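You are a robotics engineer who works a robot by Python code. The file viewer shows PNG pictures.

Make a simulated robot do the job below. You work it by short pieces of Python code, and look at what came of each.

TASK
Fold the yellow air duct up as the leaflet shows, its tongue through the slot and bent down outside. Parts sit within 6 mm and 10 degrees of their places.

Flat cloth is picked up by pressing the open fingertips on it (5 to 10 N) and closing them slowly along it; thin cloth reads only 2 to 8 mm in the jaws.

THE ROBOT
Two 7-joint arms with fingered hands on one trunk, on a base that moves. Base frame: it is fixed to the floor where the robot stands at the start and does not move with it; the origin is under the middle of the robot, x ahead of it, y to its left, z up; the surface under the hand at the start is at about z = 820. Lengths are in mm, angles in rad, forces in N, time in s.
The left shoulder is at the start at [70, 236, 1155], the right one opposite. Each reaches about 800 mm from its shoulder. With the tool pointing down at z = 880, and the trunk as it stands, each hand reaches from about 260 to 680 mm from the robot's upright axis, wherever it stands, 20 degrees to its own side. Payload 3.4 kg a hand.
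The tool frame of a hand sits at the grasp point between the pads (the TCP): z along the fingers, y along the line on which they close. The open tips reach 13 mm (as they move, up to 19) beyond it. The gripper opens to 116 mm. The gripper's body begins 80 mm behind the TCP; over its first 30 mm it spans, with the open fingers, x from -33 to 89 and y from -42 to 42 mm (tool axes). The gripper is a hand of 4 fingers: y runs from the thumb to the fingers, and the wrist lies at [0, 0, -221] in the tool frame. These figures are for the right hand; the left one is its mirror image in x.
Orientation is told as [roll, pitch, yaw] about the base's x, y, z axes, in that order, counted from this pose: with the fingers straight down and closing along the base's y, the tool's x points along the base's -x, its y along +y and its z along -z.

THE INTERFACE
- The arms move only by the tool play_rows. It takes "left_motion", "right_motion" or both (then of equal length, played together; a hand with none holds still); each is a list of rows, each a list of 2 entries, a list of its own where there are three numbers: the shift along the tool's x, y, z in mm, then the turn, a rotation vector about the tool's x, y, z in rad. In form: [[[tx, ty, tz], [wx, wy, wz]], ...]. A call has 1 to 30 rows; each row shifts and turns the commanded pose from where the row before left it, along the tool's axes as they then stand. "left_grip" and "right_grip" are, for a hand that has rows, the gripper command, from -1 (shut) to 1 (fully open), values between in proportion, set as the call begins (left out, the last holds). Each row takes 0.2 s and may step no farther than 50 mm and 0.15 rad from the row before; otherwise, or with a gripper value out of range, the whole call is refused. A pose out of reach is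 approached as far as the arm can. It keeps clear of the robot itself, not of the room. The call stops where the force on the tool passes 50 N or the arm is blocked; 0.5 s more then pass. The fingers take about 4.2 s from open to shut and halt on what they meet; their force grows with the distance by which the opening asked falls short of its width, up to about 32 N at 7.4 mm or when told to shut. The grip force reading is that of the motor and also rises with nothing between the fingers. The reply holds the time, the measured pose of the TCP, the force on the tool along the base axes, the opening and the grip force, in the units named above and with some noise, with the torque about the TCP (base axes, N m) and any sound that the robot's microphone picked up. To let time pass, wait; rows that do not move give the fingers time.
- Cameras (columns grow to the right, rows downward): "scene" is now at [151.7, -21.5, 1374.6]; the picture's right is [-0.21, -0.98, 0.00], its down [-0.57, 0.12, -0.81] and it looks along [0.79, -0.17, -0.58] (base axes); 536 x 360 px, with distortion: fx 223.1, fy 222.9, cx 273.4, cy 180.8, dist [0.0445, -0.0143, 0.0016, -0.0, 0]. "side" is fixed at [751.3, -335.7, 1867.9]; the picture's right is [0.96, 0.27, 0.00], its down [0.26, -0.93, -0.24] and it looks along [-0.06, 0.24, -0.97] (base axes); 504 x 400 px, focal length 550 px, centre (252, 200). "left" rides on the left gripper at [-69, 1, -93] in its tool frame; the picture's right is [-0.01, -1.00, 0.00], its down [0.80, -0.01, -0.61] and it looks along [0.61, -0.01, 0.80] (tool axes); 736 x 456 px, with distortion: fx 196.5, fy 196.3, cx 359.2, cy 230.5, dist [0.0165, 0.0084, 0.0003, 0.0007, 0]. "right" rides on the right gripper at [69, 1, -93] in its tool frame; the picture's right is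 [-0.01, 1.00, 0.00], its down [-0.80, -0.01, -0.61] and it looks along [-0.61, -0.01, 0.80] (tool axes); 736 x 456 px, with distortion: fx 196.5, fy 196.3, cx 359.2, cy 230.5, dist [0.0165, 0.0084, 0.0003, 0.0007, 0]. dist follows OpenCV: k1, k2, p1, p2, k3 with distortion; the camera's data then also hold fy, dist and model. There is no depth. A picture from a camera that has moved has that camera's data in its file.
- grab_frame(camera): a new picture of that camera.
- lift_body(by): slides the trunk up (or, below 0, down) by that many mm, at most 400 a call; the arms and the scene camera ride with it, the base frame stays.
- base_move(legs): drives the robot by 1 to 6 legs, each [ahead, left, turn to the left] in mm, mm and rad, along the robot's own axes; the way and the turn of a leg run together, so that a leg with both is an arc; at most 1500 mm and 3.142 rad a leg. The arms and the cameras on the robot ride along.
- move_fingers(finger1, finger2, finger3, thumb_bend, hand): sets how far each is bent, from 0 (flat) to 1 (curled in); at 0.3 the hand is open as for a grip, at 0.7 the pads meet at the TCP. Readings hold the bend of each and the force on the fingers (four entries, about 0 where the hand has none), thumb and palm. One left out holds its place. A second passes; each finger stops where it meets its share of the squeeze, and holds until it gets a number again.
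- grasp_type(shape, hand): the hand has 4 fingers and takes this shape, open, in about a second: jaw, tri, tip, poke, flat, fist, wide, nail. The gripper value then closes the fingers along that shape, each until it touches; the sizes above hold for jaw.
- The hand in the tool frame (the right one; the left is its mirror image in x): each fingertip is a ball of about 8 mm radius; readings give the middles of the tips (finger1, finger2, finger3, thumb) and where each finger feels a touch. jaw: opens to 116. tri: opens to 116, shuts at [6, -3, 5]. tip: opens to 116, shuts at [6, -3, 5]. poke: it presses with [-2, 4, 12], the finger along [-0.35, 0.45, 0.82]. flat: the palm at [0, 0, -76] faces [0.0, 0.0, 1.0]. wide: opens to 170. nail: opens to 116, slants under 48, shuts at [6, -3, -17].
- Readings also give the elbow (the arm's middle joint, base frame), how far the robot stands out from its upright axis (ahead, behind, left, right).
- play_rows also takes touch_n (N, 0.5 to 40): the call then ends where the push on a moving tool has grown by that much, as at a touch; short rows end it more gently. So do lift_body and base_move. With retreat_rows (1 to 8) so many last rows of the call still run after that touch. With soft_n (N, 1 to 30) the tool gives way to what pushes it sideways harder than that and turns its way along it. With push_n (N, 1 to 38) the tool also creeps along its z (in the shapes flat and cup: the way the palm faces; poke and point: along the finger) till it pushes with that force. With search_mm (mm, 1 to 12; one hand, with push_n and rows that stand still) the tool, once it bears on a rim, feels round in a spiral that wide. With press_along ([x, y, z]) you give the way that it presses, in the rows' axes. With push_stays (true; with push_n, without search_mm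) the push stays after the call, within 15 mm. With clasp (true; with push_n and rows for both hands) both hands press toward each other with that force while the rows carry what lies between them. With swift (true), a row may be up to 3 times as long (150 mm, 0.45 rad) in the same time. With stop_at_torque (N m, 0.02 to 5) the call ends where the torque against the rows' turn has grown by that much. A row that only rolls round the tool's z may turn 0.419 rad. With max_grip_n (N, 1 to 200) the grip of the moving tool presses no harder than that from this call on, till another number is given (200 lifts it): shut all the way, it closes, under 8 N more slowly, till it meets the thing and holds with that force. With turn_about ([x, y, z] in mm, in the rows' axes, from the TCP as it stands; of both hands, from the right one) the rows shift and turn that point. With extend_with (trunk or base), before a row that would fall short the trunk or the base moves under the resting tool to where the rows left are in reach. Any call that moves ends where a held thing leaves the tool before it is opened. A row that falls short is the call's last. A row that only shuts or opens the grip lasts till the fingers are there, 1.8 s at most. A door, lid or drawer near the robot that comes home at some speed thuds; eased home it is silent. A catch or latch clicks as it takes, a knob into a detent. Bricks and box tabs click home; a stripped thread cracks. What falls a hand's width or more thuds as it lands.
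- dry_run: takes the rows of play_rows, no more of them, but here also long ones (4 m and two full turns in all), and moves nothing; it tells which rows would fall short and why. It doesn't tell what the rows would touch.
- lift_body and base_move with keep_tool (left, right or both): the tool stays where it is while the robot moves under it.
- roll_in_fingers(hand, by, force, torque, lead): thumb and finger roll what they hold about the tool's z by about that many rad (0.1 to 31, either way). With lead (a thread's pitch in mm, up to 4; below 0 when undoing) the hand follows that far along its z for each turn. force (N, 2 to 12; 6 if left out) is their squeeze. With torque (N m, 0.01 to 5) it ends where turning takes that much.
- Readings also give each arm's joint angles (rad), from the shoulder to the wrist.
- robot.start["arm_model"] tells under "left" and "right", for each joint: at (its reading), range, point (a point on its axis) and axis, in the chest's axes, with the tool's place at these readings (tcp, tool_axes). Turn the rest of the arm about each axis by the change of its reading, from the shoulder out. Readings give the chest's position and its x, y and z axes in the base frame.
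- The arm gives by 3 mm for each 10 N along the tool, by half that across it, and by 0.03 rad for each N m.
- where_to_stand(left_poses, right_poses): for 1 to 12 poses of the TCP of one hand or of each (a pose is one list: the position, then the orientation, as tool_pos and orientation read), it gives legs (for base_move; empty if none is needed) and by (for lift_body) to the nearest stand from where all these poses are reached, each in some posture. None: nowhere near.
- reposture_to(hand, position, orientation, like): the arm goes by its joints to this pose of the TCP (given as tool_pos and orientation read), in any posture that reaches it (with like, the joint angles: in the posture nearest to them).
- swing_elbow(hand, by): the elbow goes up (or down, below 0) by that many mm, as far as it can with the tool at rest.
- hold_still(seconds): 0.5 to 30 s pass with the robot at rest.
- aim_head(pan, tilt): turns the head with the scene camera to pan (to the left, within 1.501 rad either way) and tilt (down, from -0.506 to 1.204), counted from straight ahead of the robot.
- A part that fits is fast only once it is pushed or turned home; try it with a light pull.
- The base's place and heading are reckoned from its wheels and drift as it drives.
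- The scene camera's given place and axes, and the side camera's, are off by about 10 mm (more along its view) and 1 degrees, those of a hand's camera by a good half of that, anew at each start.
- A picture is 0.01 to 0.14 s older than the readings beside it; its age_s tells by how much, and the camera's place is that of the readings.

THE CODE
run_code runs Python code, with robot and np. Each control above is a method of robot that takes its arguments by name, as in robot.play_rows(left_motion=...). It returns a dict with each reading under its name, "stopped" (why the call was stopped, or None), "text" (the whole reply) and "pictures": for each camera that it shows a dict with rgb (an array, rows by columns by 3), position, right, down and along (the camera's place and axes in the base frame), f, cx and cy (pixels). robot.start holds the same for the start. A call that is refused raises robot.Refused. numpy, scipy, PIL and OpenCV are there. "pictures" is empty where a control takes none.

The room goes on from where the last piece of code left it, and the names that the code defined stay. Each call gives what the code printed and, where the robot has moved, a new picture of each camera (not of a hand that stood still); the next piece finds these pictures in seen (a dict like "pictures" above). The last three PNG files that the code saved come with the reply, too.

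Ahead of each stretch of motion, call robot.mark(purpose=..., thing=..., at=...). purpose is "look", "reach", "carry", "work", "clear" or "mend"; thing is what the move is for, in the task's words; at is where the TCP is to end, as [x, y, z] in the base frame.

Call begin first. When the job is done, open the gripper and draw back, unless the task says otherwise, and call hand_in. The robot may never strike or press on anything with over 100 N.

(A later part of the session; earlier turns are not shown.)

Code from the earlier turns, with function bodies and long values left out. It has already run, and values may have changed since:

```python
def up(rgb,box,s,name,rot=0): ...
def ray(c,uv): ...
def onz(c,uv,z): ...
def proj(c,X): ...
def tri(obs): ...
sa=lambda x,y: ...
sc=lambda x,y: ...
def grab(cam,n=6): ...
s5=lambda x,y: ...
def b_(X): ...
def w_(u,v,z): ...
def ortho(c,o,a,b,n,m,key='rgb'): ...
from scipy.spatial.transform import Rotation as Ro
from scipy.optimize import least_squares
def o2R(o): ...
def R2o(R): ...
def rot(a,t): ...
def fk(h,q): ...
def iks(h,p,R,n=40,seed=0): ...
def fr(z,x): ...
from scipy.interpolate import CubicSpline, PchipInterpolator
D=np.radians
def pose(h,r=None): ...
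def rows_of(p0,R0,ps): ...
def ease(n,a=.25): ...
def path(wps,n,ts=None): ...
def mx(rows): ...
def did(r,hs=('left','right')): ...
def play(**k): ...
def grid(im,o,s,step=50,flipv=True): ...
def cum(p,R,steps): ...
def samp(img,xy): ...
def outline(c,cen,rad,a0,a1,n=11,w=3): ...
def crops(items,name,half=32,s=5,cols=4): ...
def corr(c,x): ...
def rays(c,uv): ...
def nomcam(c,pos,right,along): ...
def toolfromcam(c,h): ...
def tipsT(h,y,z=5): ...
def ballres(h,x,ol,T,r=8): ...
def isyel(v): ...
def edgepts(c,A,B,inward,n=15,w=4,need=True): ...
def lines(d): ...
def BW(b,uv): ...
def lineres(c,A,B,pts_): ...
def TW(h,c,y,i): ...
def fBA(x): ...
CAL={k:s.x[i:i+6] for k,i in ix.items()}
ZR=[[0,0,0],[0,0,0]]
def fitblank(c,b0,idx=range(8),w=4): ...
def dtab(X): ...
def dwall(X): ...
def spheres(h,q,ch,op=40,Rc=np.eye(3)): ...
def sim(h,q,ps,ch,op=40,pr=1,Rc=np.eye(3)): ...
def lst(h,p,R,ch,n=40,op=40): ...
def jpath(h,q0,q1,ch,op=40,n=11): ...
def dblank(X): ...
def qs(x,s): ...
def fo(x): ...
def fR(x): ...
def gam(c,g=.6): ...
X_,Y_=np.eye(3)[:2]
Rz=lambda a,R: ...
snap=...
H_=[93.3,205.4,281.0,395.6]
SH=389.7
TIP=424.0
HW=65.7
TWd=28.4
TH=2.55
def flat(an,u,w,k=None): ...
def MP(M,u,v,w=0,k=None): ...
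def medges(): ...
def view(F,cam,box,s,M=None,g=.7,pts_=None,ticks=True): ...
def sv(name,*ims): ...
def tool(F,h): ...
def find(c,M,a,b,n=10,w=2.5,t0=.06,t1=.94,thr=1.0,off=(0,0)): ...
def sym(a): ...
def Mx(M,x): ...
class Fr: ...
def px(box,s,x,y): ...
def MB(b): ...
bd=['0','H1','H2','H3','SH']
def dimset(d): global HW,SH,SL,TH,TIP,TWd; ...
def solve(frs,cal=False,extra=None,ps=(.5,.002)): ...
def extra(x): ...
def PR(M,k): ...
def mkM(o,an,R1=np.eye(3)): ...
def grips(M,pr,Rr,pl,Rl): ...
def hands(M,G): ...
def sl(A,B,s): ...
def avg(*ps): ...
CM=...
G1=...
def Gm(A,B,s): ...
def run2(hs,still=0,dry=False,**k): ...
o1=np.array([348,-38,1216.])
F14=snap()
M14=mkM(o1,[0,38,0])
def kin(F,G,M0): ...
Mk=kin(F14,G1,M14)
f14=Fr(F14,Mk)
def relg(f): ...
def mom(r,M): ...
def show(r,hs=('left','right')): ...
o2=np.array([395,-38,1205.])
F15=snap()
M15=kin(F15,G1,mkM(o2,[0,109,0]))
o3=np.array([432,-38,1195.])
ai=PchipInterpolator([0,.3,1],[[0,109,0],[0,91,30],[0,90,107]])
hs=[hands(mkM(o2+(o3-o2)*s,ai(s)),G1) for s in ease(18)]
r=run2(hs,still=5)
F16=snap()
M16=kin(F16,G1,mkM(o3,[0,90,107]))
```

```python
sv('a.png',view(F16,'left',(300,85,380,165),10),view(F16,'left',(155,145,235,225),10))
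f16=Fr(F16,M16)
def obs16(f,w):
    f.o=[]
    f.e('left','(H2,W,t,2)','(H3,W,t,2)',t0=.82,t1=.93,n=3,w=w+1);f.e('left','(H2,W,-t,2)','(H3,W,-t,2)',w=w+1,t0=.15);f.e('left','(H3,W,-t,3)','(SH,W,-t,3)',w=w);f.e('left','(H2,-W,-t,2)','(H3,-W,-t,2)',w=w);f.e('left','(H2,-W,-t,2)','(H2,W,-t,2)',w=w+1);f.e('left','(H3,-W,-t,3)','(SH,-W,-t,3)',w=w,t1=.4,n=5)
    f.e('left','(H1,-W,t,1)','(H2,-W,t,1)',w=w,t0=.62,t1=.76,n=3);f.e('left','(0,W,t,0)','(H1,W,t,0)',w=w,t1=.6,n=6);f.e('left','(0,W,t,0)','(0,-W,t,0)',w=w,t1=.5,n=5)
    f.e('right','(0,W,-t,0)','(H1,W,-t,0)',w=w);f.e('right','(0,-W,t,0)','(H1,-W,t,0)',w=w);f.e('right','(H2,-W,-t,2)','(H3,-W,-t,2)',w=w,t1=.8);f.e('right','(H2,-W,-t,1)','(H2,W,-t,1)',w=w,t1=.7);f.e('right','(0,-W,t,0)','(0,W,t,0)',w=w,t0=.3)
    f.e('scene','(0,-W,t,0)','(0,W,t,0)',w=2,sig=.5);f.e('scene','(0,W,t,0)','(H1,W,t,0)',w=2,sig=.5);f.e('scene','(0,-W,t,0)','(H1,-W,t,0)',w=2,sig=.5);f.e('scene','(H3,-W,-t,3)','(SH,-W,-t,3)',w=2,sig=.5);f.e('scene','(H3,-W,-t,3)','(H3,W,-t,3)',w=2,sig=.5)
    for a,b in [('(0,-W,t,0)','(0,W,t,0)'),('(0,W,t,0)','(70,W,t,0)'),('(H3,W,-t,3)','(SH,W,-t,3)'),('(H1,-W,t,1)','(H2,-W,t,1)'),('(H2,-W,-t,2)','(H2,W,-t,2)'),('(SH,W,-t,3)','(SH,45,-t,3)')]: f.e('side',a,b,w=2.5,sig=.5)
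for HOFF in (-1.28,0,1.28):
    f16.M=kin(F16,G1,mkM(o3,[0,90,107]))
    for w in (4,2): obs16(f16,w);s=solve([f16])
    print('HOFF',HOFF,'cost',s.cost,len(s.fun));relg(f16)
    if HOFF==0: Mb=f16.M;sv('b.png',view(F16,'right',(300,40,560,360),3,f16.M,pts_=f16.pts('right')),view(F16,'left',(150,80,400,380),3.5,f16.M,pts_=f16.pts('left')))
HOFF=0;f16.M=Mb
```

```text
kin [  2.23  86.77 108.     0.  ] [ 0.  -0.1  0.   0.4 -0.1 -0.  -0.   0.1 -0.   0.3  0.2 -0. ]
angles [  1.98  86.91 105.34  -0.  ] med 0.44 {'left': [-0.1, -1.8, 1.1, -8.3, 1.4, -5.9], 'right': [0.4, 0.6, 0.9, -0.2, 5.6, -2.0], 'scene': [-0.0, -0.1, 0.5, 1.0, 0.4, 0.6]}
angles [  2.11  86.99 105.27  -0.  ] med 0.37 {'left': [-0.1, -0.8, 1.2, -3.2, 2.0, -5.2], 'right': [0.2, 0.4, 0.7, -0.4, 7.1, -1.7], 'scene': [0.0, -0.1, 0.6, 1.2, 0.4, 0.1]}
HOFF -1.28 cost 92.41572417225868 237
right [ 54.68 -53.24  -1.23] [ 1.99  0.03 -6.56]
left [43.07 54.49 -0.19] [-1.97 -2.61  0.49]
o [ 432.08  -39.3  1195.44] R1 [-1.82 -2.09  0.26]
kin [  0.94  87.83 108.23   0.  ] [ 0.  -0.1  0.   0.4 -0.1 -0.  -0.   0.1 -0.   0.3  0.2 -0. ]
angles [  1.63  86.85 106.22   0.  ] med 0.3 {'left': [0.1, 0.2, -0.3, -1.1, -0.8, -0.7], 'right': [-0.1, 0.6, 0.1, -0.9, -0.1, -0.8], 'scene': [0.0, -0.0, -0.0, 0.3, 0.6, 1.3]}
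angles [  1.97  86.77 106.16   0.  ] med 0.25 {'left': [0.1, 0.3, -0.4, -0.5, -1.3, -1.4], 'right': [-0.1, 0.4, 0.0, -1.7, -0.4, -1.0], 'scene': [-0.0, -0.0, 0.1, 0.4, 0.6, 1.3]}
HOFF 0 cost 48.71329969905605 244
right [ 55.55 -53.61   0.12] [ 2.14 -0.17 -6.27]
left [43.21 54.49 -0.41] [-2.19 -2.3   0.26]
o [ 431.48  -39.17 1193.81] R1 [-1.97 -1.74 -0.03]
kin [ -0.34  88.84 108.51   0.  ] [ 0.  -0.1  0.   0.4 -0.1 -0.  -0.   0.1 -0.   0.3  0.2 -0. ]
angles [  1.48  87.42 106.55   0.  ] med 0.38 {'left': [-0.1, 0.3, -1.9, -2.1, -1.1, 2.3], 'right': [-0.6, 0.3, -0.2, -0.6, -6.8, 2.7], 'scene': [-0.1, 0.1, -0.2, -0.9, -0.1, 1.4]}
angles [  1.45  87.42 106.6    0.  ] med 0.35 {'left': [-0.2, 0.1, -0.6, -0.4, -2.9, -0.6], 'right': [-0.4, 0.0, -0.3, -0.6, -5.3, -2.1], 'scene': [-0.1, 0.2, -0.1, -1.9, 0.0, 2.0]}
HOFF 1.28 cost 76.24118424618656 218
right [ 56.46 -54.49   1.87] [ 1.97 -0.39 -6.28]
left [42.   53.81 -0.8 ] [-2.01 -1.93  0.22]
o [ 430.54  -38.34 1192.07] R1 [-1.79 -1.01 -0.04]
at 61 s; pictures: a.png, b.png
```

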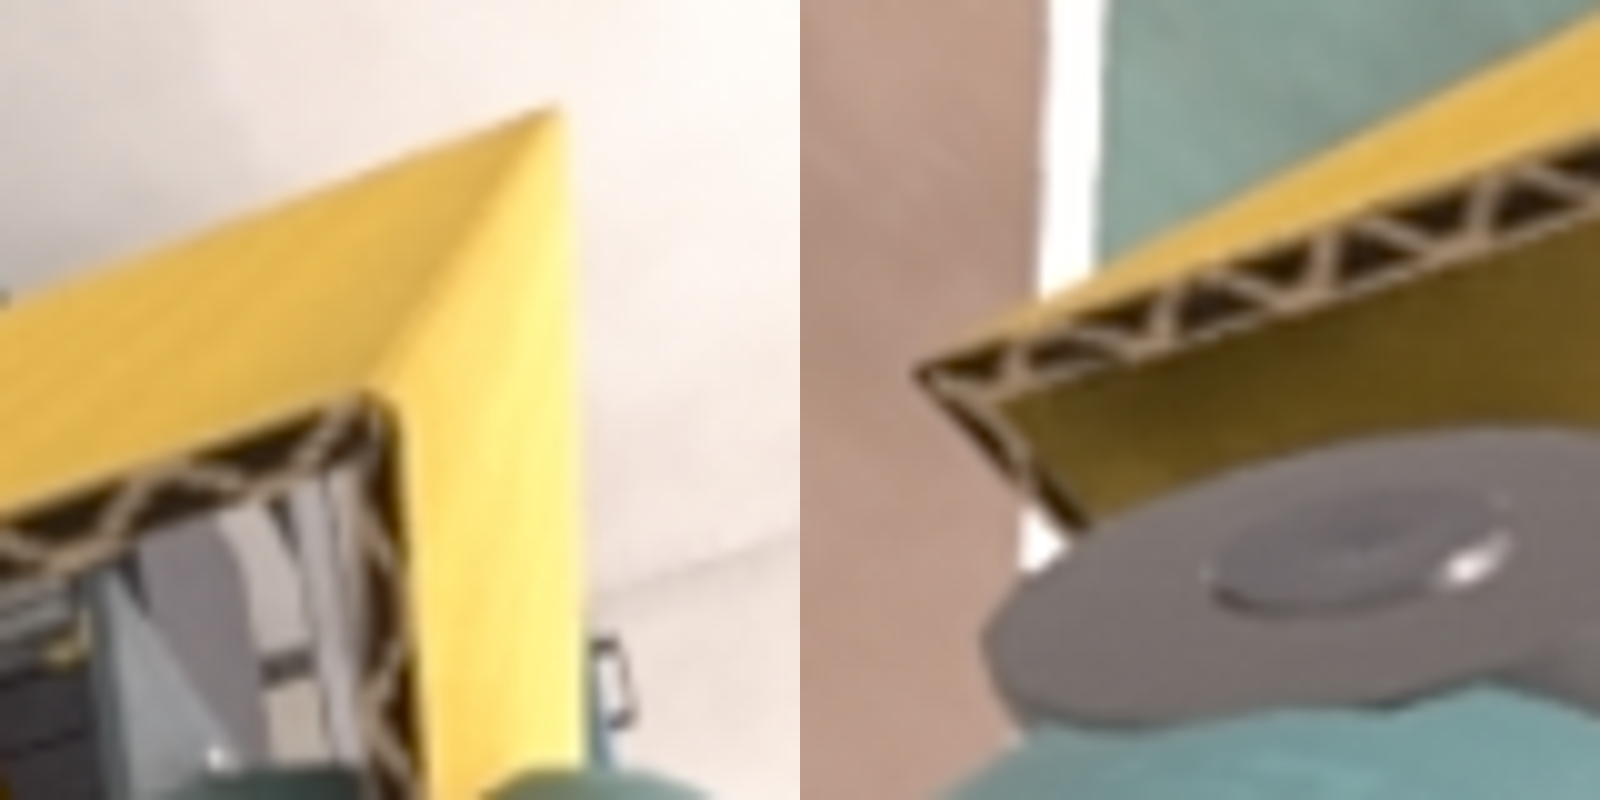

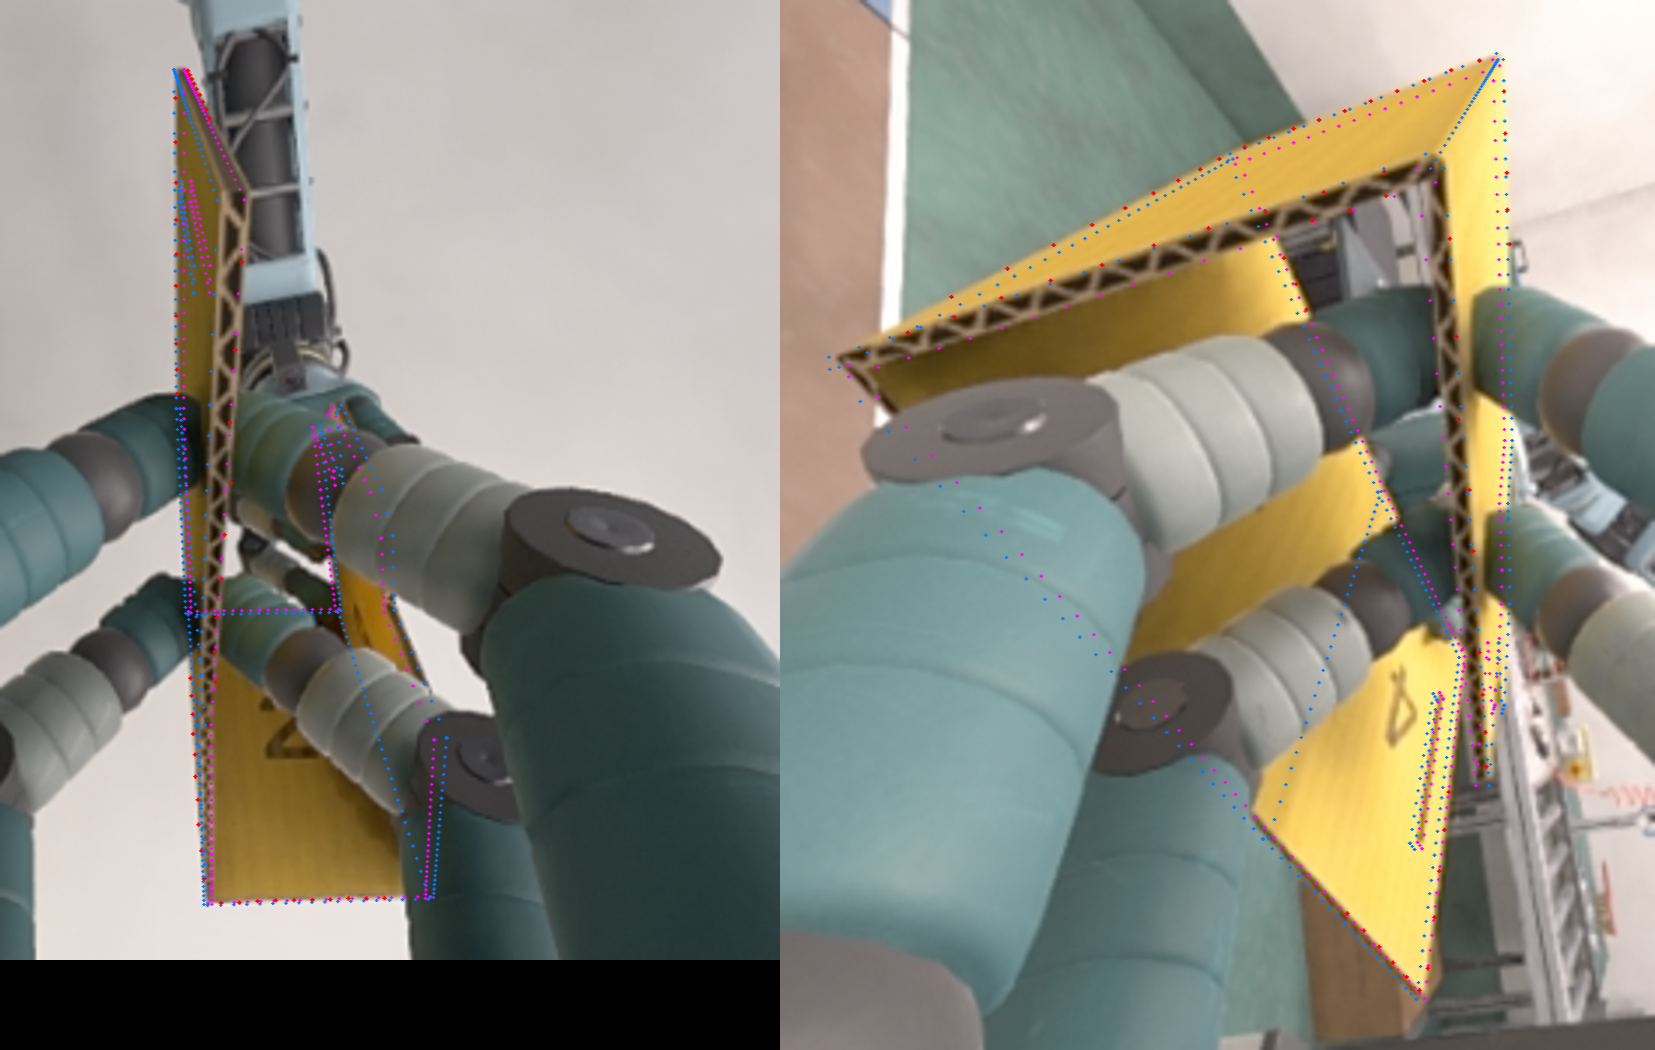

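```python
hs=[hands(mkM(o3,[0,90+1*s,107-17*s]),G1) for s in ease(5)]
r=run2(hs,still=9)
F17=snap();M17=kin(F17,G1,mkM(o3,[0,90,90]));mom(r,M17)
f17=Fr(F17,M17)
for w in (4,2): obs16(f17,w);s=solve([f17])
relg(f17);mom(r,f17.M)
sv('b.png',view(F17,'right',(300,40,560,360),3,f17.M,pts_=f17.pts('right')),view(F17,'left',(150,80,400,380),3.5,f17.M,pts_=f17.pts('left')))
```

```text
{'left_motion': array([3.21, 0.07]), 'right_motion': array([0., 0.])}
every row is in reach
t 63.4 stopped None chest [3.5, -0.5, 1421.8]
  * left_mean force [0.2, -0.29, 0.39]
  * right_mean force [-0.14, 0.42, -0.46]
  * left joints allow a turn about the tool's z of [1.745, -5.411]
  * right joints allow a turn about the tool's z of [2.094, -4.712]
l tool_pos=[498.8, 18.2, 1271.0] orientation=[-1.57, -0.013, -0.001] contact_force=[0.8, -0.7, 0.2] torque=[0.01, 0.04, 0.09] opening=0.0 finger forces=[21.7, 21.0, 22.0, 0.0, 21.0, 0.0] joint angles=[0.634, 0.613, -0.696, 1.55, -0.819, 1.035, -1.419] elbow=[227.6, 377.7, 1245.8]
r tool_pos=[394.4, -94.0, 1196.0] orientation=[1.574, 0.0, -0.11] contact_force=[0.2, 0.7, 0.1] torque=[-0.05, 0.02, -0.05] opening=0.6 finger forces=[20.8, 20.8, 20.7, 0.0, 21.4, 0.1] joint angles=[0.155, 1.052, -0.648, 1.906, -0.463, 0.862, 1.285] elbow=[115.6, -464.9, 1274.9]
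right off [-1.35 -1.42  1.5 ] [ 0.18 -0.02 -0.11]
left off [-0.81  1.07  1.45] [ 0.05  0.26 -0.06]
kin [ 1.85 88.46 90.59  0.  ] [-0.  -0.1  0.   0.5 -0.1 -0.   0.   0.1 -0.   0.6  0.2 -0. ]
moments mNm [[-8.0, 14.0], [32.0, 74.0], [21.0, 59.0]] mean [ 3. 53. 40.] F [ 0.17 -0.35  0.43]
angles [ 1.95 87.95 89.53 -0.  ] med 0.29 {'left': [-0.6, -0.0, -0.4, -1.6, -2.0, 0.6], 'right': [-0.0, 0.5, -0.0, -0.4, 0.2, 0.2], 'scene': [-0.0, -0.1, 0.0, 0.7, 0.3, 1.1]}
angles [ 1.94 87.78 89.57 -0.  ] med 0.3 {'left': [-0.5, -0.1, -0.4, -0.9, -1.7, 0.1], 'right': [0.0, 0.6, 0.0, -0.3, -0.0, 0.3], 'scene': [-0.0, -0.1, -0.0, 0.7, 0.3, 1.5]}
right [ 55.68 -53.69  -0.06] [ 2.13 -0.23 -6.3 ]
left [43.53 55.15 -1.09] [-1.93 -1.76  0.04]
o [ 431.3   -39.36 1193.97] R1 [-1.96 -1.66  0.01]
moments mNm [[-8.0, 14.0], [31.0, 73.0], [21.0, 59.0]] mean [ 3. 52. 40.] F [ 0.17 -0.35  0.43]
at 63 s; pictures: scene, left, side, b.png
```

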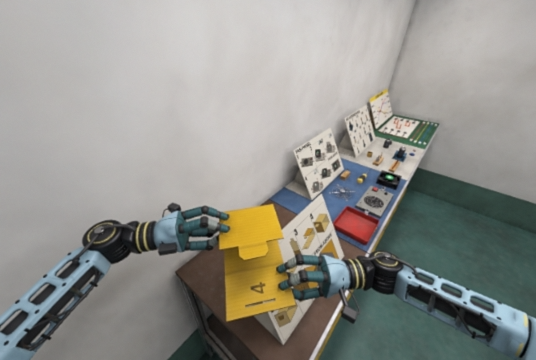

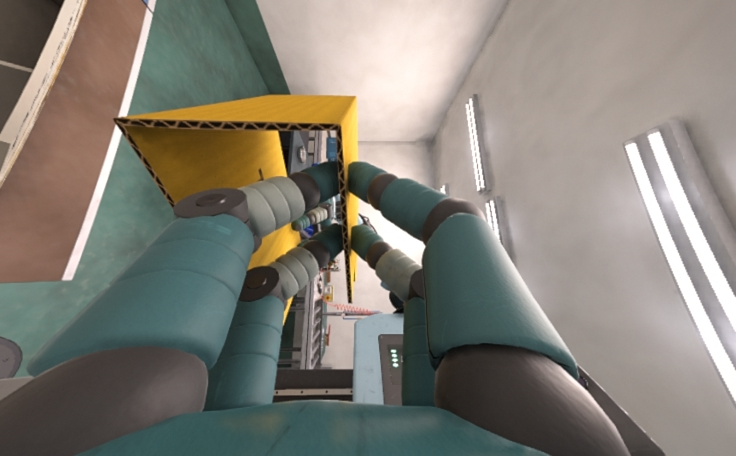

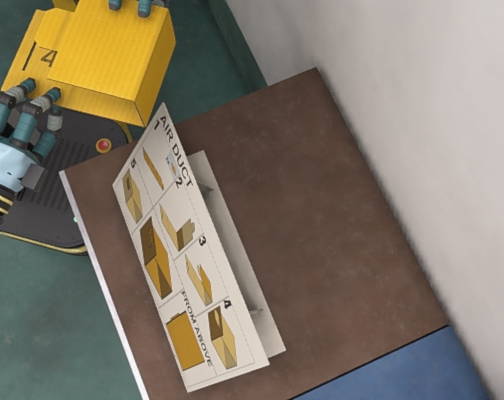

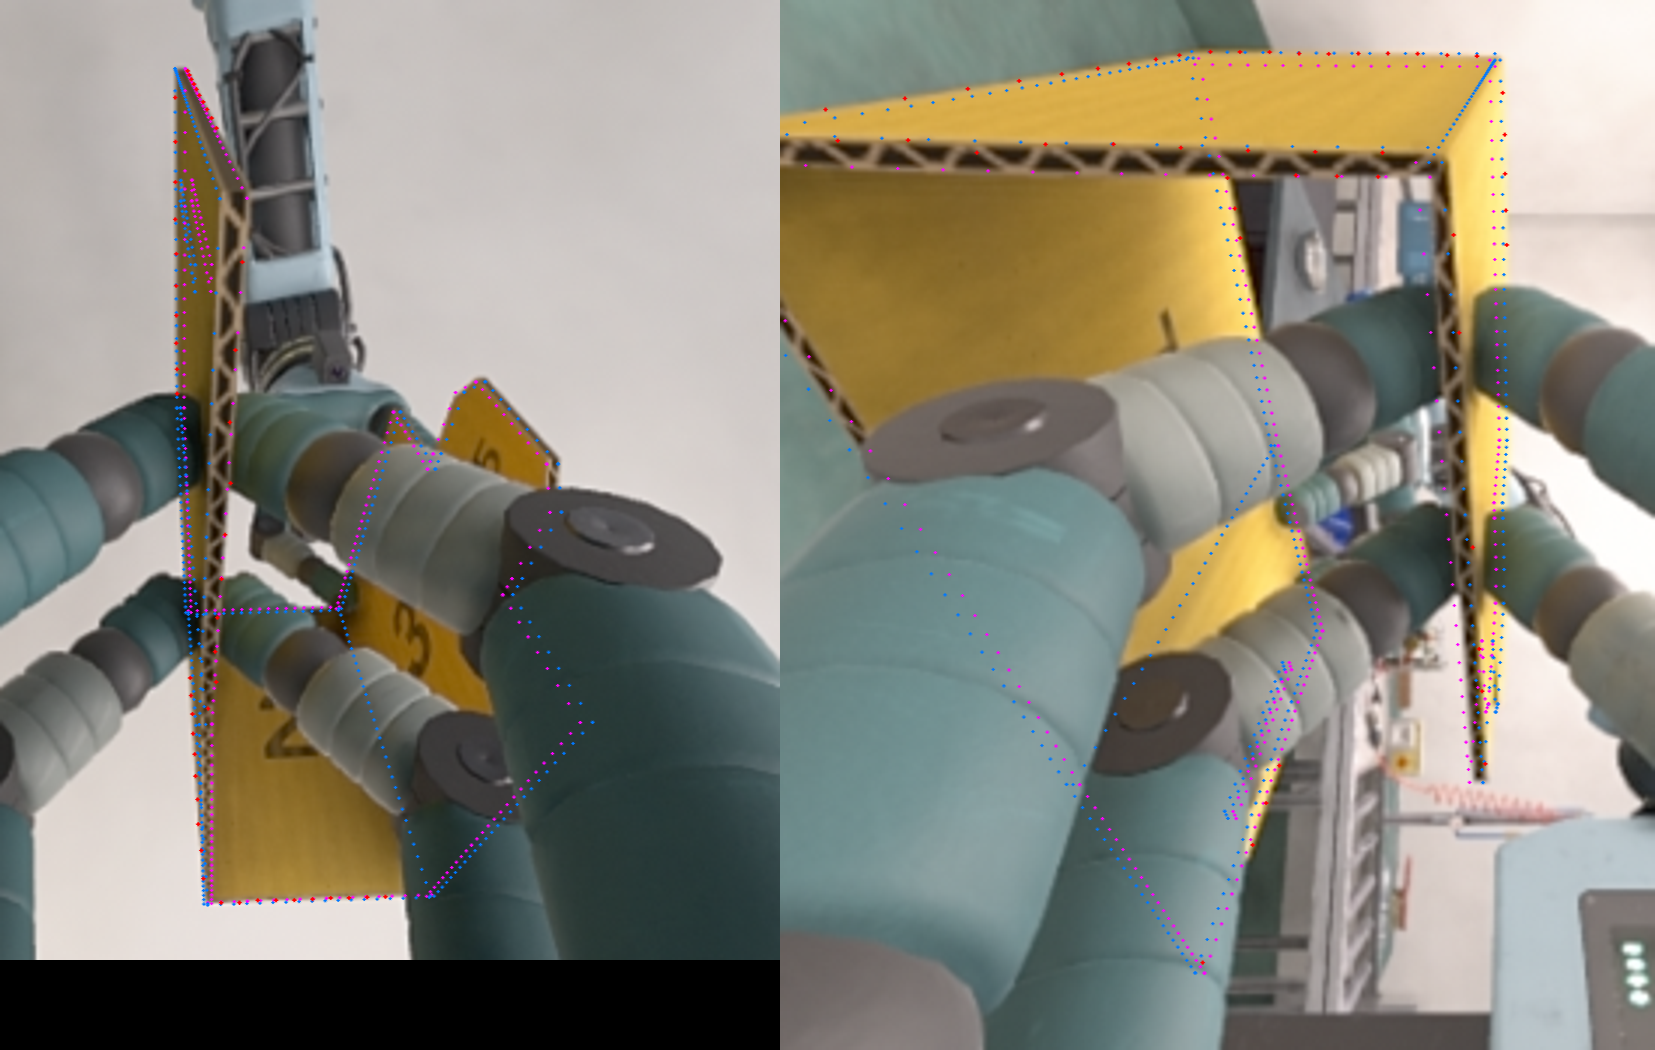

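```python
def fing(h):
    o=[]
    for x in (-19,19):
        for y in (-1,1):
            for t in np.linspace(0,1,10): o.append(([x,y*(6.3+31*t),4-35*t],8+2*t))
            for t in np.linspace(0,1,5): o.append(([x,y*(37.3-15*t),-31-48*t],11.5))
    return np.array([a for a,b in o]),np.array([b for a,b in o])
def pdist(M,X,k):
    b=[0]+H_[:3]+[SH];u0,u1=(b[k],b[k+1]) if k<4 else (H_[3],TIP);Q=(X-MP(M,u0,0,0,k))@PR(M,k)
    return np.sqrt(np.maximum(0,np.maximum(-Q[:,0],Q[:,0]-(u1-u0)))**2+np.maximum(0,abs(Q[:,1])-(HW if k<4 else TWd))**2+np.maximum(0,abs(Q[:,2])-TH/2)**2)
def clr(M,Hh):
    o=[]
    for h,own in (('right',0),('left',3)):
        X,r_=fing(h);X=Hh[h][0]+X@Hh[h][1].T;o.append(min((pdist(M,X,k)-r_).min() for k in range(5) if k!=own))
    T=np.array([MP(M,u,0) for u in np.linspace(300,TIP,25)]);o.append(min(pdist(M,T,k).min() for k in (0,1)));return np.array(o)
def tilt(G,tr,tl):
    o={}
    for h,t in (('right',tr),('left',-tl)):
        p,R=G[h];ax=R[:,0]*np.sign(R[0,0]);R2=rot(ax,D(t))@R;o[h]=(p+4*R[:,2]-4*R2[:,2],R2)
    return o
pts_={h:[CM[h][0]+CM[h][1]@np.array([x,y*a,z]) for x in(-19,19) for y in(-1,1) for a,z in((6.3,4),(37.3,-31),(22.3,-79))] for h in CM}
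allp=np.array(pts_['left']+pts_['right'])
sv('a.png',view(F17,'left',(120,100,560,380),2,pts_=proj(corr(F17['left'],CAL['left']),pts_['left'])),view(F17,'scene',(140,190,360,320),4,pts_=proj(corr(F17['scene'],CAL['scene']),allp)))
for a,tr,tl in [([0,133,45],0,0),([0,133,45],0,18),([0,65,134],0,0),([0,65,134],0,18),([0,65,134],0,24),([133,70,70],0,0),([133,70,70],25,0),([133,70,70],30,0),([133,80,70],30,0),([90,90,90],0,0)]:
    M=mkM(o3,a);print(a,tr,tl,clr(M,hands(M,tilt(G1,tr,tl))))
```

```text
[0, 133, 45] 0 0 [ 9.52 15.04 54.3 ]
[0, 133, 45] 0 18 [ 9.52 14.98 54.3 ]
[0, 65, 134] 0 0 [ 9.52 -6.66 20.49]
[0, 65, 134] 0 18 [ 9.52 -1.14 20.49]
[0, 65, 134] 0 24 [ 9.52  0.4  20.49]
[133, 70, 70] 0 0 [-7.66 13.31 49.48]
[133, 70, 70] 25 0 [-1.93 13.31 49.48]
[133, 70, 70] 30 0 [-1.08 13.31 49.48]
[133, 80, 70] 30 0 [-1.08  7.02 35.61]
[90, 90, 90] 0 0 [ 7.63 13.25  0.  ]
at 63 s; pictures: a.png
```

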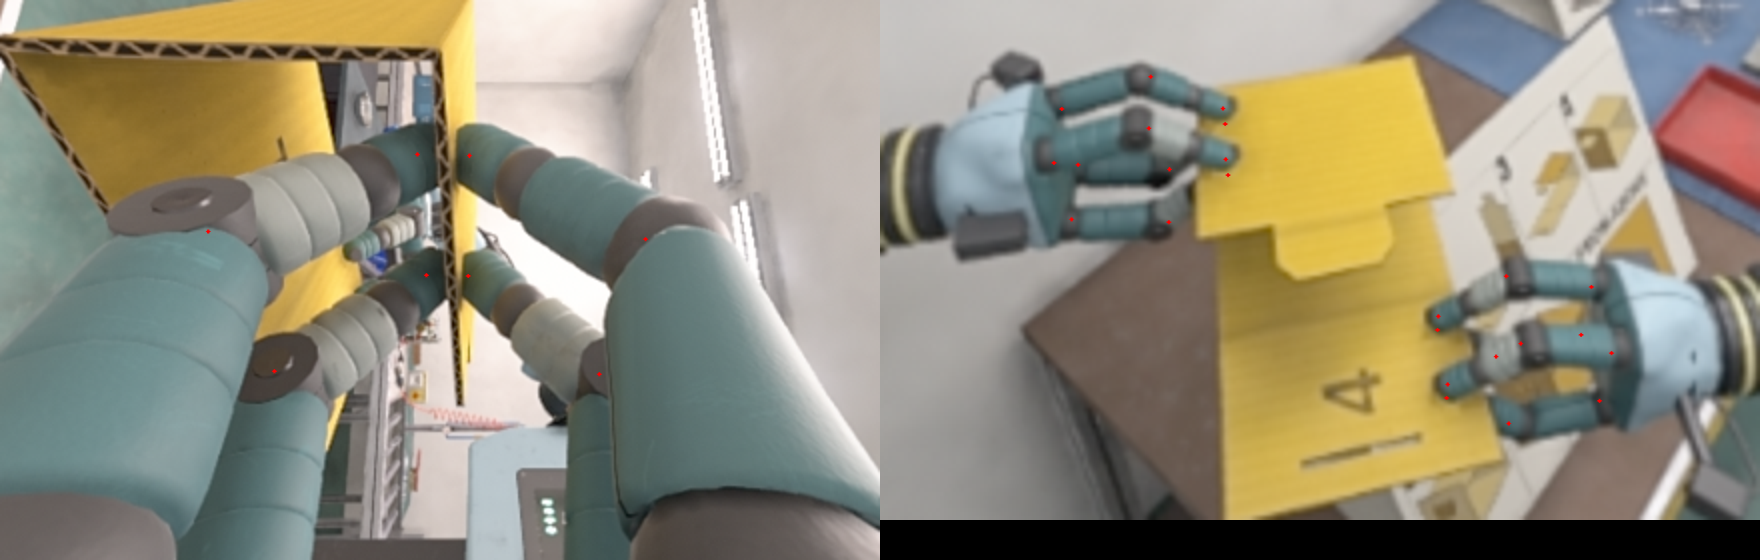

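```python
def seg(a,b,n,oa=None,ob=None,G=None):
    oa=o3 if oa is None else oa;ob=oa if ob is None else ob;out=[];c=[]
    for s in ease(n):
        M=mkM(oa+(ob-oa)*s,np.array(a)*(1-s)+np.array(b)*s);x=hands(M,G or G1);out.append(x);c.append(clr(M,x))
    print('clear',np.min(c,0));return out
hs=seg([0,91,90],[0,136,47],9)
robot.mark(purpose='work',thing='yellow air duct: crease the fold of panel 2 deeper',at=hs[-1]['left'][0].tolist())
r=run2(hs,still=7)
F18=snap();M18=kin(F18,G1,mkM(o3,[0,135,47]));mom(r,M18)
sv('b.png',view(F18,'right',(300,40,560,360),3,M18),view(F18,'left',(50,0,400,380),2.5,M18))
```

```text
clear [ 9.52 11.84 43.38]
{'left_motion': array([8.81, 0.01]), 'right_motion': array([0., 0.])}
every row is in reach
t 66.7 stopped None chest [3.2, -0.4, 1421.8]
  * left_mean force [1.21, -0.69, 0.33]
  * right_mean force [-1.14, 0.7, -0.94]
  * left joints allow a turn about the tool's z of [1.745, -5.585]
  * right joints allow a turn about the tool's z of [2.094, -4.712]
l tool_pos=[446.2, 16.8, 1244.2] orientation=[-1.571, -0.052, 0.0] contact_force=[1.1, 0.0, 0.4] torque=[-0.03, -0.01, 0.09] opening=0.0 finger forces=[21.0, 21.7, 21.3, 0.0, 21.7, 0.1] joint angles=[0.449, 0.707, -0.667, 1.758, -0.826, 0.949, -1.496] elbow=[182.9, 400.4, 1232.0]
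r tool_pos=[394.2, -93.9, 1196.0] orientation=[1.574, 0.0, -0.108] contact_force=[-1.1, 0.8, -0.4] torque=[-0.02, 0.01, -0.01] opening=0.6 finger forces=[21.2, 20.5, 20.9, 0.0, 21.5, 0.0] joint angles=[0.157, 1.052, -0.648, 1.904, -0.463, 0.864, 1.286] elbow=[115.6, -464.9, 1274.9]
right off [-1.55 -1.32  1.5 ] [ 0.18 -0.02  0.  ]
left off [-0.81 -0.33 -0.98] [-0.01  0.02 -0.  ]
kin [ -0.48 135.67  47.87   0.  ] [ 0.  -0.1  0.   0.2 -0.  -0.  -0.   0.1 -0.   0.3  0.1 -0. ]
moments mNm [[21.0, 36.0], [115.0, 91.0], [13.0, 4.0]] mean [ 28. 103.   9.] F [ 1.17 -0.69  0.64]
at 67 s; pictures: scene, left, side, b.png
```

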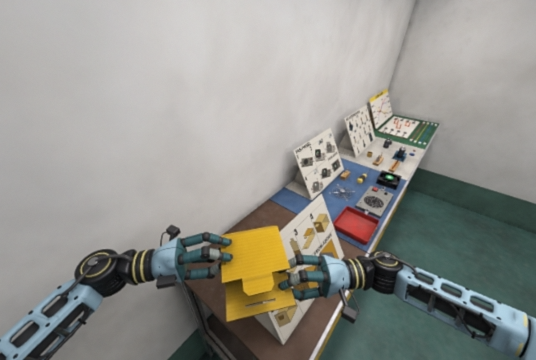

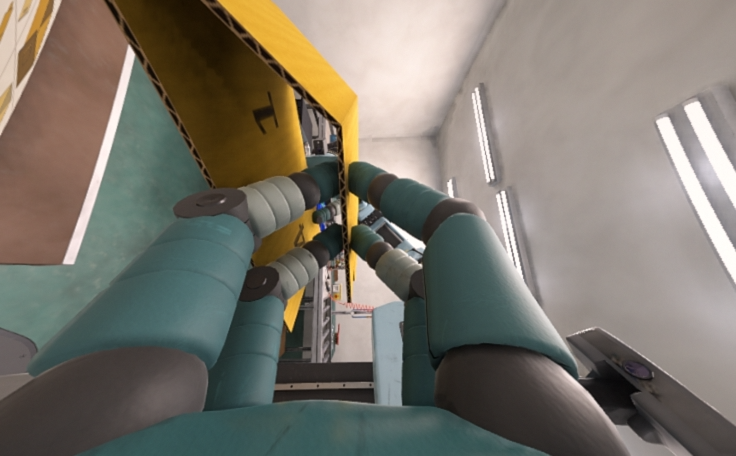

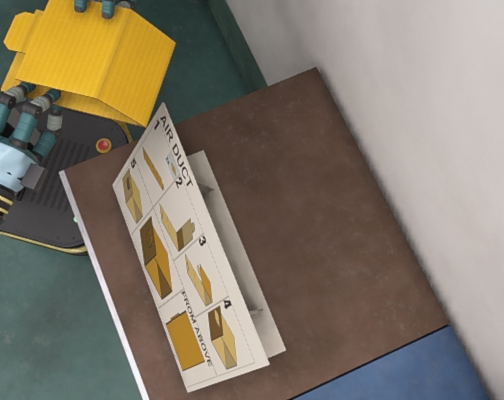

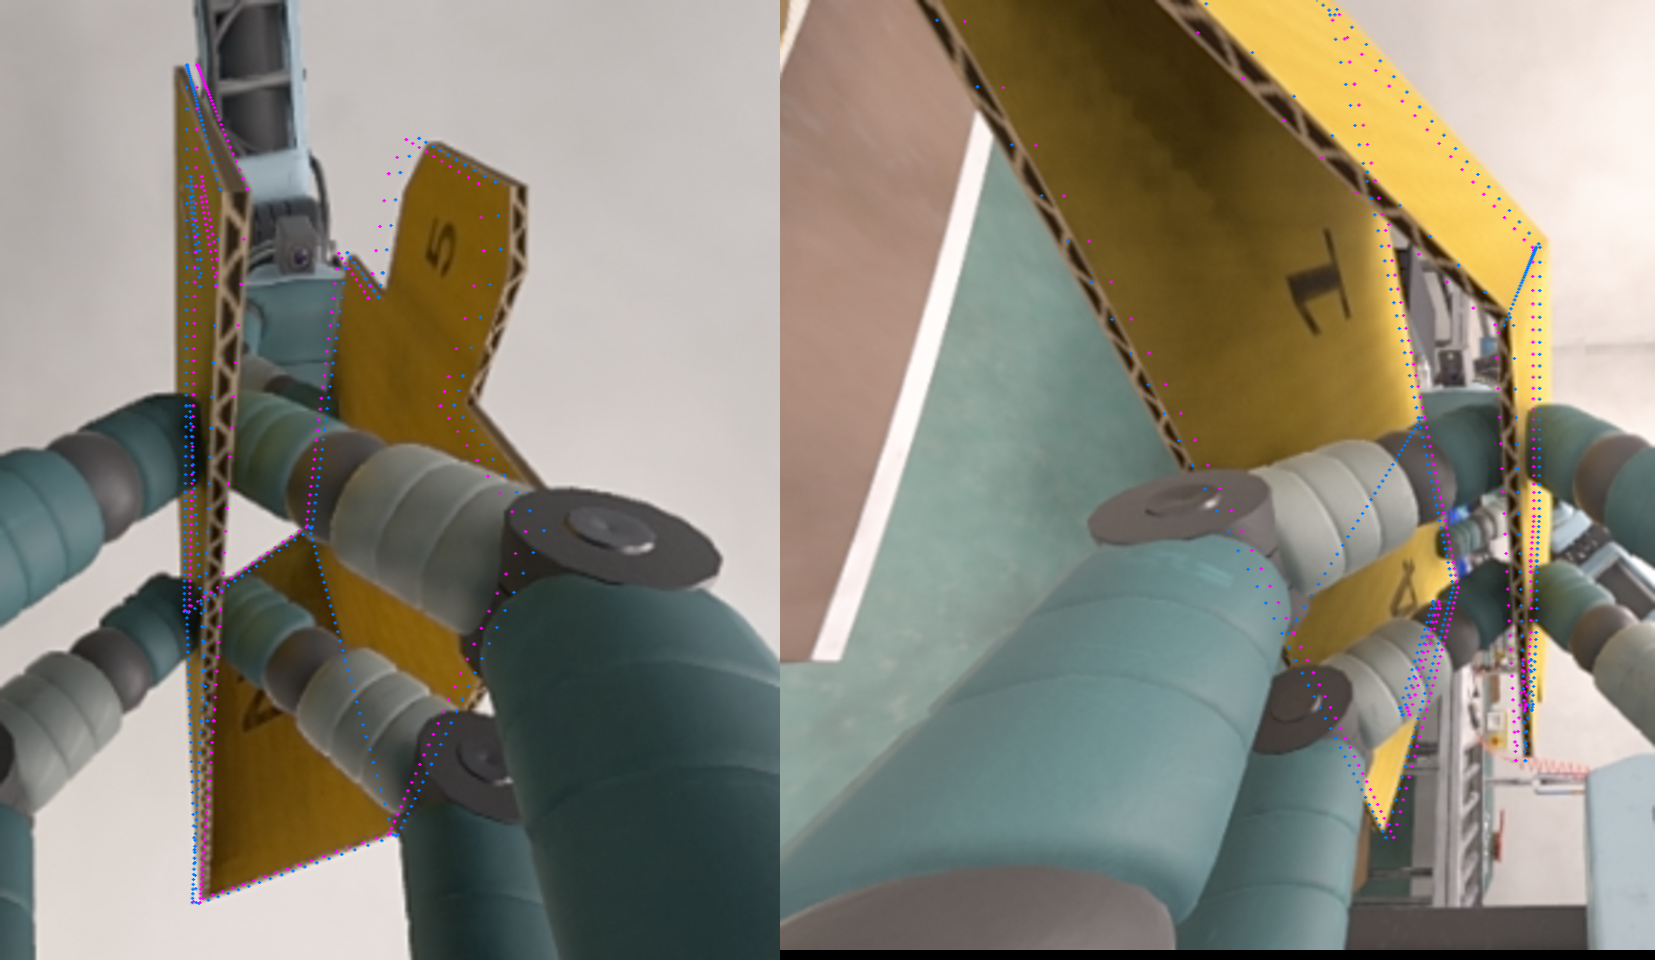

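```python
hs=seg([0,136,47],[0,76,54],10)
robot.mark(purpose='reach',thing='yellow air duct, panel 3: regrip farther from its crease',at=hs[-1]['left'][0].tolist())
r=run2(hs)
F19=snap(2);M19=kin(F19,G1,mkM(o3,[0,76,54]))
r=play(left_motion=[ZR]*3,left_grip=-0.3)
F20=snap()
sv('b.png',view(F20,'right',(300,40,620,400),2.5,M19),view(F20,'left',(50,0,500,380),2.5,M19))
```

```text
clear [ 9.52 13.31 48.3 ]
{'left_motion': array([14.31,  0.12]), 'right_motion': array([0., 0.])}
every row is in reach
t 69.2 stopped None chest [3.7, -1.1, 1423.5]
  * left joints allow a turn about the tool's z of [2.618, -4.363]
  * right joints allow a turn about the tool's z of [2.094, -4.712]
l tool_pos=[534.1, 17.5, 1301.8] orientation=[-1.571, 0.872, -0.008] contact_force=[-0.7, -0.4, -0.7] torque=[0.0, -0.02, -0.01] opening=0.0 finger forces=[20.9, 22.1, 22.3, 0.0, 20.7, 0.0] joint angles=[0.857, 0.611, -0.853, 1.403, -0.675, 1.038, -0.559] elbow=[261.0, 374.2, 1282.4]
r tool_pos=[394.5, -94.2, 1196.1] orientation=[1.575, 0.0, -0.109] contact_force=[0.2, 0.4, -0.1] torque=[-0.02, 0.01, -0.01] opening=0.6 finger forces=[21.3, 20.5, 20.8, 0.0, 21.2, 0.0] joint angles=[0.154, 1.052, -0.646, 1.906, -0.461, 0.864, 1.283] elbow=[115.6, -464.9, 1274.9]
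right off [-1.25 -1.62  1.6 ] [ 0.24 -0.03 -0.06]
left off [-0.33  0.37  1.36] [-0.01 -0.04 -0.45]
kin [ 0.72 74.52 54.83  0.  ] [ 0.  -0.1  0.   0.2  0.1  0.  -0.   0.1 -0.   0.3  0.3 -0. ]
t 70.7 stopped None chest [3.5, -1.0, 1423.5]
  * left_mean force [-0.12, 0.21, 0.02]
  * right_mean force [-0.14, 0.18, -0.32]
  * left joints allow a turn about the tool's z of [2.618, -4.363]
l tool_pos=[534.1, 17.6, 1301.6] orientation=[-1.571, 0.872, -0.005] contact_force=[0.6, -0.6, -0.4] torque=[-0.01, 0.03, 0.0] opening=40.1 finger forces=[0.1, 0.1, 0.0, 0.1, 0.0, 0.0] joint angles=[0.857, 0.611, -0.853, 1.405, -0.677, 1.037, -0.559] elbow=[261.0, 374.2, 1282.4]
at 71 s; pictures: scene, left, side, b.png
```

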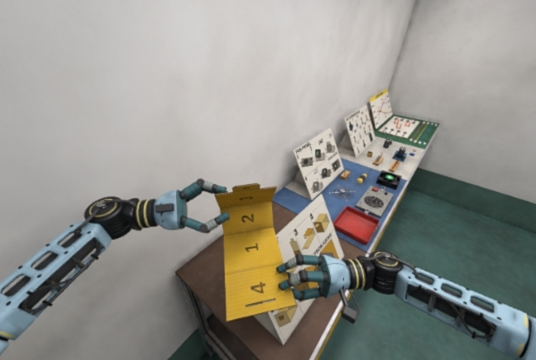

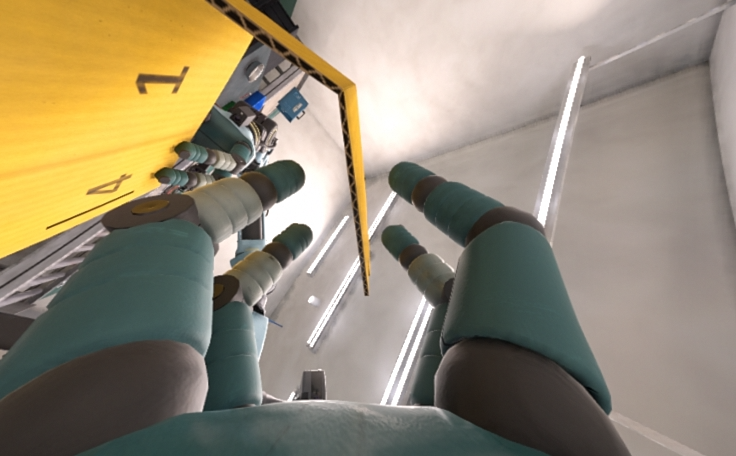

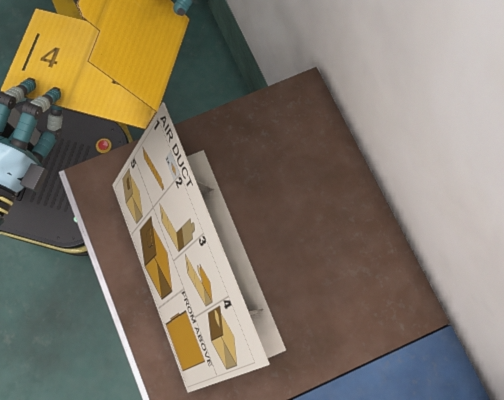

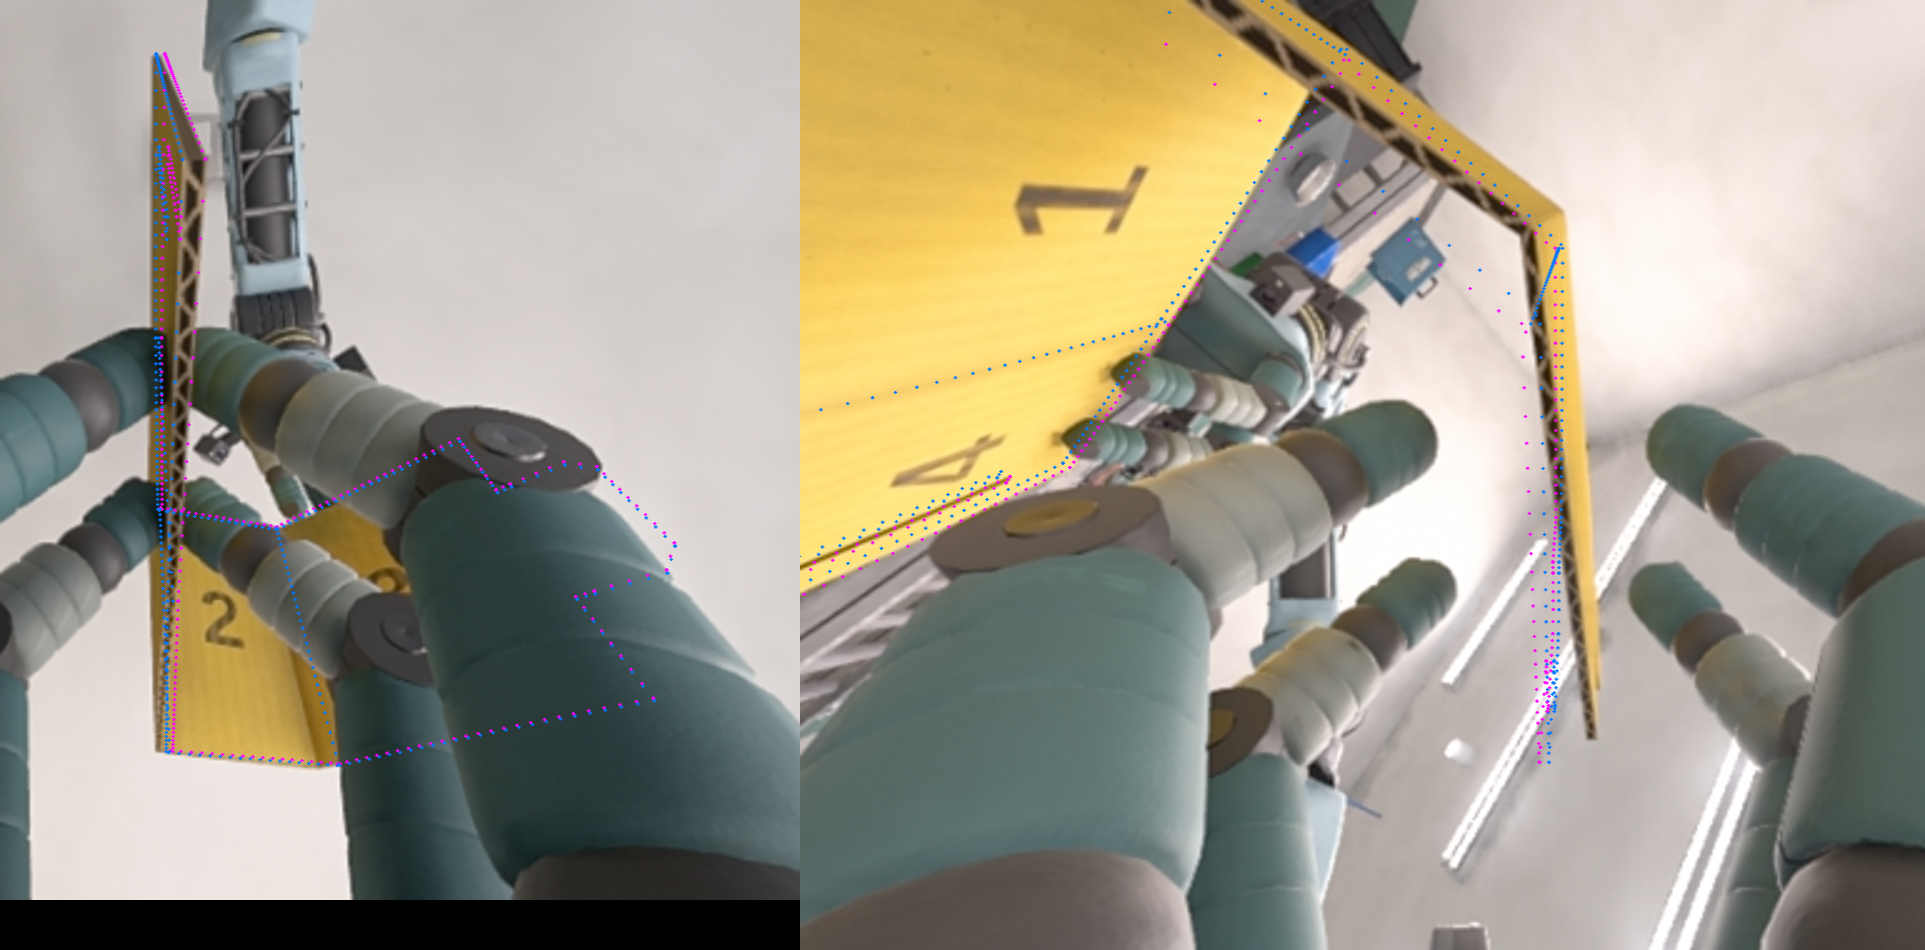

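```python
f20=Fr(F20,(M19[0],M19[1],D(np.array([-1,72,53,0.]))))
bl=(50-320,0)
f20.p('left','(H3,W,0,3)',px(bl,2.5,1530,232),1);f20.p('left','(H3,-W,0,3)',px(bl,2.5,1561,213),1);f20.p('left','(SH,W,0,3)',px(bl,2.5,1593,739),.5);f20.p('right','(H2,-W,0,1)',px((300,40),2.5,160,750),1);f20.p('right','(0,W,0,0)',px((300,40),2.5,156,54),.5);f20.p('right','(0,-W,t,0)',px((300,40),2.5,206,158),.5)
f20.l('left','(H2,W,t,2)','(H3,W,t,2)',[px(bl,2.5,1185,0),px(bl,2.5,1520,240)],.5);keep=list(f20.o)
solve([f20])
def obs20(f,w):
    f.e('left','(H2,W,t,2)','(H3,W,t,2)',t0=.5,w=w);f.e('left','(H3,W,t,3)','(SH,W,t,3)',w=w);f.e('left','(H2,-W,-t,2)','(H3,-W,-t,2)',w=w);f.e('left','(H3,-W,-t,3)','(SH,-W,-t,3)',w=w);f.e('left','(H1,-W,t,1)','(H2,-W,t,1)',w=w,t1=.8)
    f.e('right','(0,W,-t,0)','(H1,W,-t,0)',w=w);f.e('right','(0,-W,t,0)','(H1,-W,t,0)',w=w);f.e('right','(H2,-W,-t,2)','(H3,-W,-t,2)',w=w,t1=.8);f.e('right','(H2,-W,-t,1)','(H2,W,-t,1)',w=w,t1=.7)
    f.e('scene','(0,-W,t,0)','(0,W,t,0)',w=2,sig=.5);f.e('scene','(0,W,t,0)','(H1,W,t,0)',w=2,sig=.5);f.e('scene','(0,-W,t,0)','(H1,-W,t,0)',w=2,sig=.5)
    for a,b in [('(0,-W,t,0)','(0,W,t,0)'),('(0,W,t,0)','(70,W,t,0)'),('(H1,-W,t,1)','(H2,-W,t,1)')]: f.e('side',a,b,w=2.5,sig=.5)
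obs20(f20,2);solve([f20]);relg(f20)
f18=Fr(F18,(f17.M[0],f17.M[1],D(np.array([2,131,47,0.]))))
for w in (5,2): f18.o=[];obs20(f18,w);solve([f18])
relg(f18)
sv('b.png',view(F18,'left',(50,0,400,380),2.5,f18.M),view(F20,'left',(50,0,400,380),2.5,f20.M))
```

```text
angles [-8.75 73.72 54.32  0.  ] med 0.19 {'left': [0.2, 0.1, -0.2, -0.5, 0.1, 0.3], 'right': [-0.0, 0.0, -0.3, 0.0, 0.3, 0.6]}
angles [-9.87 74.44 54.28  0.  ] med 0.48 {'left': [0.1, -0.4, -0.5, -0.4, -1.6, 0.6], 'right': [-0.1, 0.8, -0.2, -0.1, 0.5, 0.9], 'scene': [0.1, 0.0, 0.1, 0.0, 0.9, 0.0]}
right [ 55.64 -52.72  -4.5 ] [ 1.04  4.55 -6.47]
left [53.22 55.09  6.05] [-1.   -6.73 -0.65]
o [ 430.68  -40.12 1202.38] R1 [-1.08  5.35  0.08]
angles [  1.15 133.54  46.26  -0.  ] med 0.39 {'left': [-0.2, 0.2, -0.3, 1.5, 1.0, 22.4], 'right': [-0.2, 0.5, -0.2, -3.8, 17.2, 0.3], 'scene': [-0.0, -0.2, 0.2, 2.8, 0.3, 0.9]}
angles [  2.03 133.06  45.11  -0.  ] med 0.36 {'left': [-0.4, 0.1, -0.1, -0.0, -1.2, -0.7], 'right': [0.3, 0.0, -0.0, -0.0, 0.6, -0.4], 'scene': [0.0, -0.2, 0.2, 2.1, 0.4, 0.6]}
right [ 54.87 -53.03  -0.96] [ 2.18  0.1  -6.44]
left [43.44 55.03  3.72] [-2.01 -2.81  0.2 ]
o [ 431.73  -39.66 1194.99] R1 [-2.03 -2.07  0.21]
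at 71 s; pictures: b.png
```

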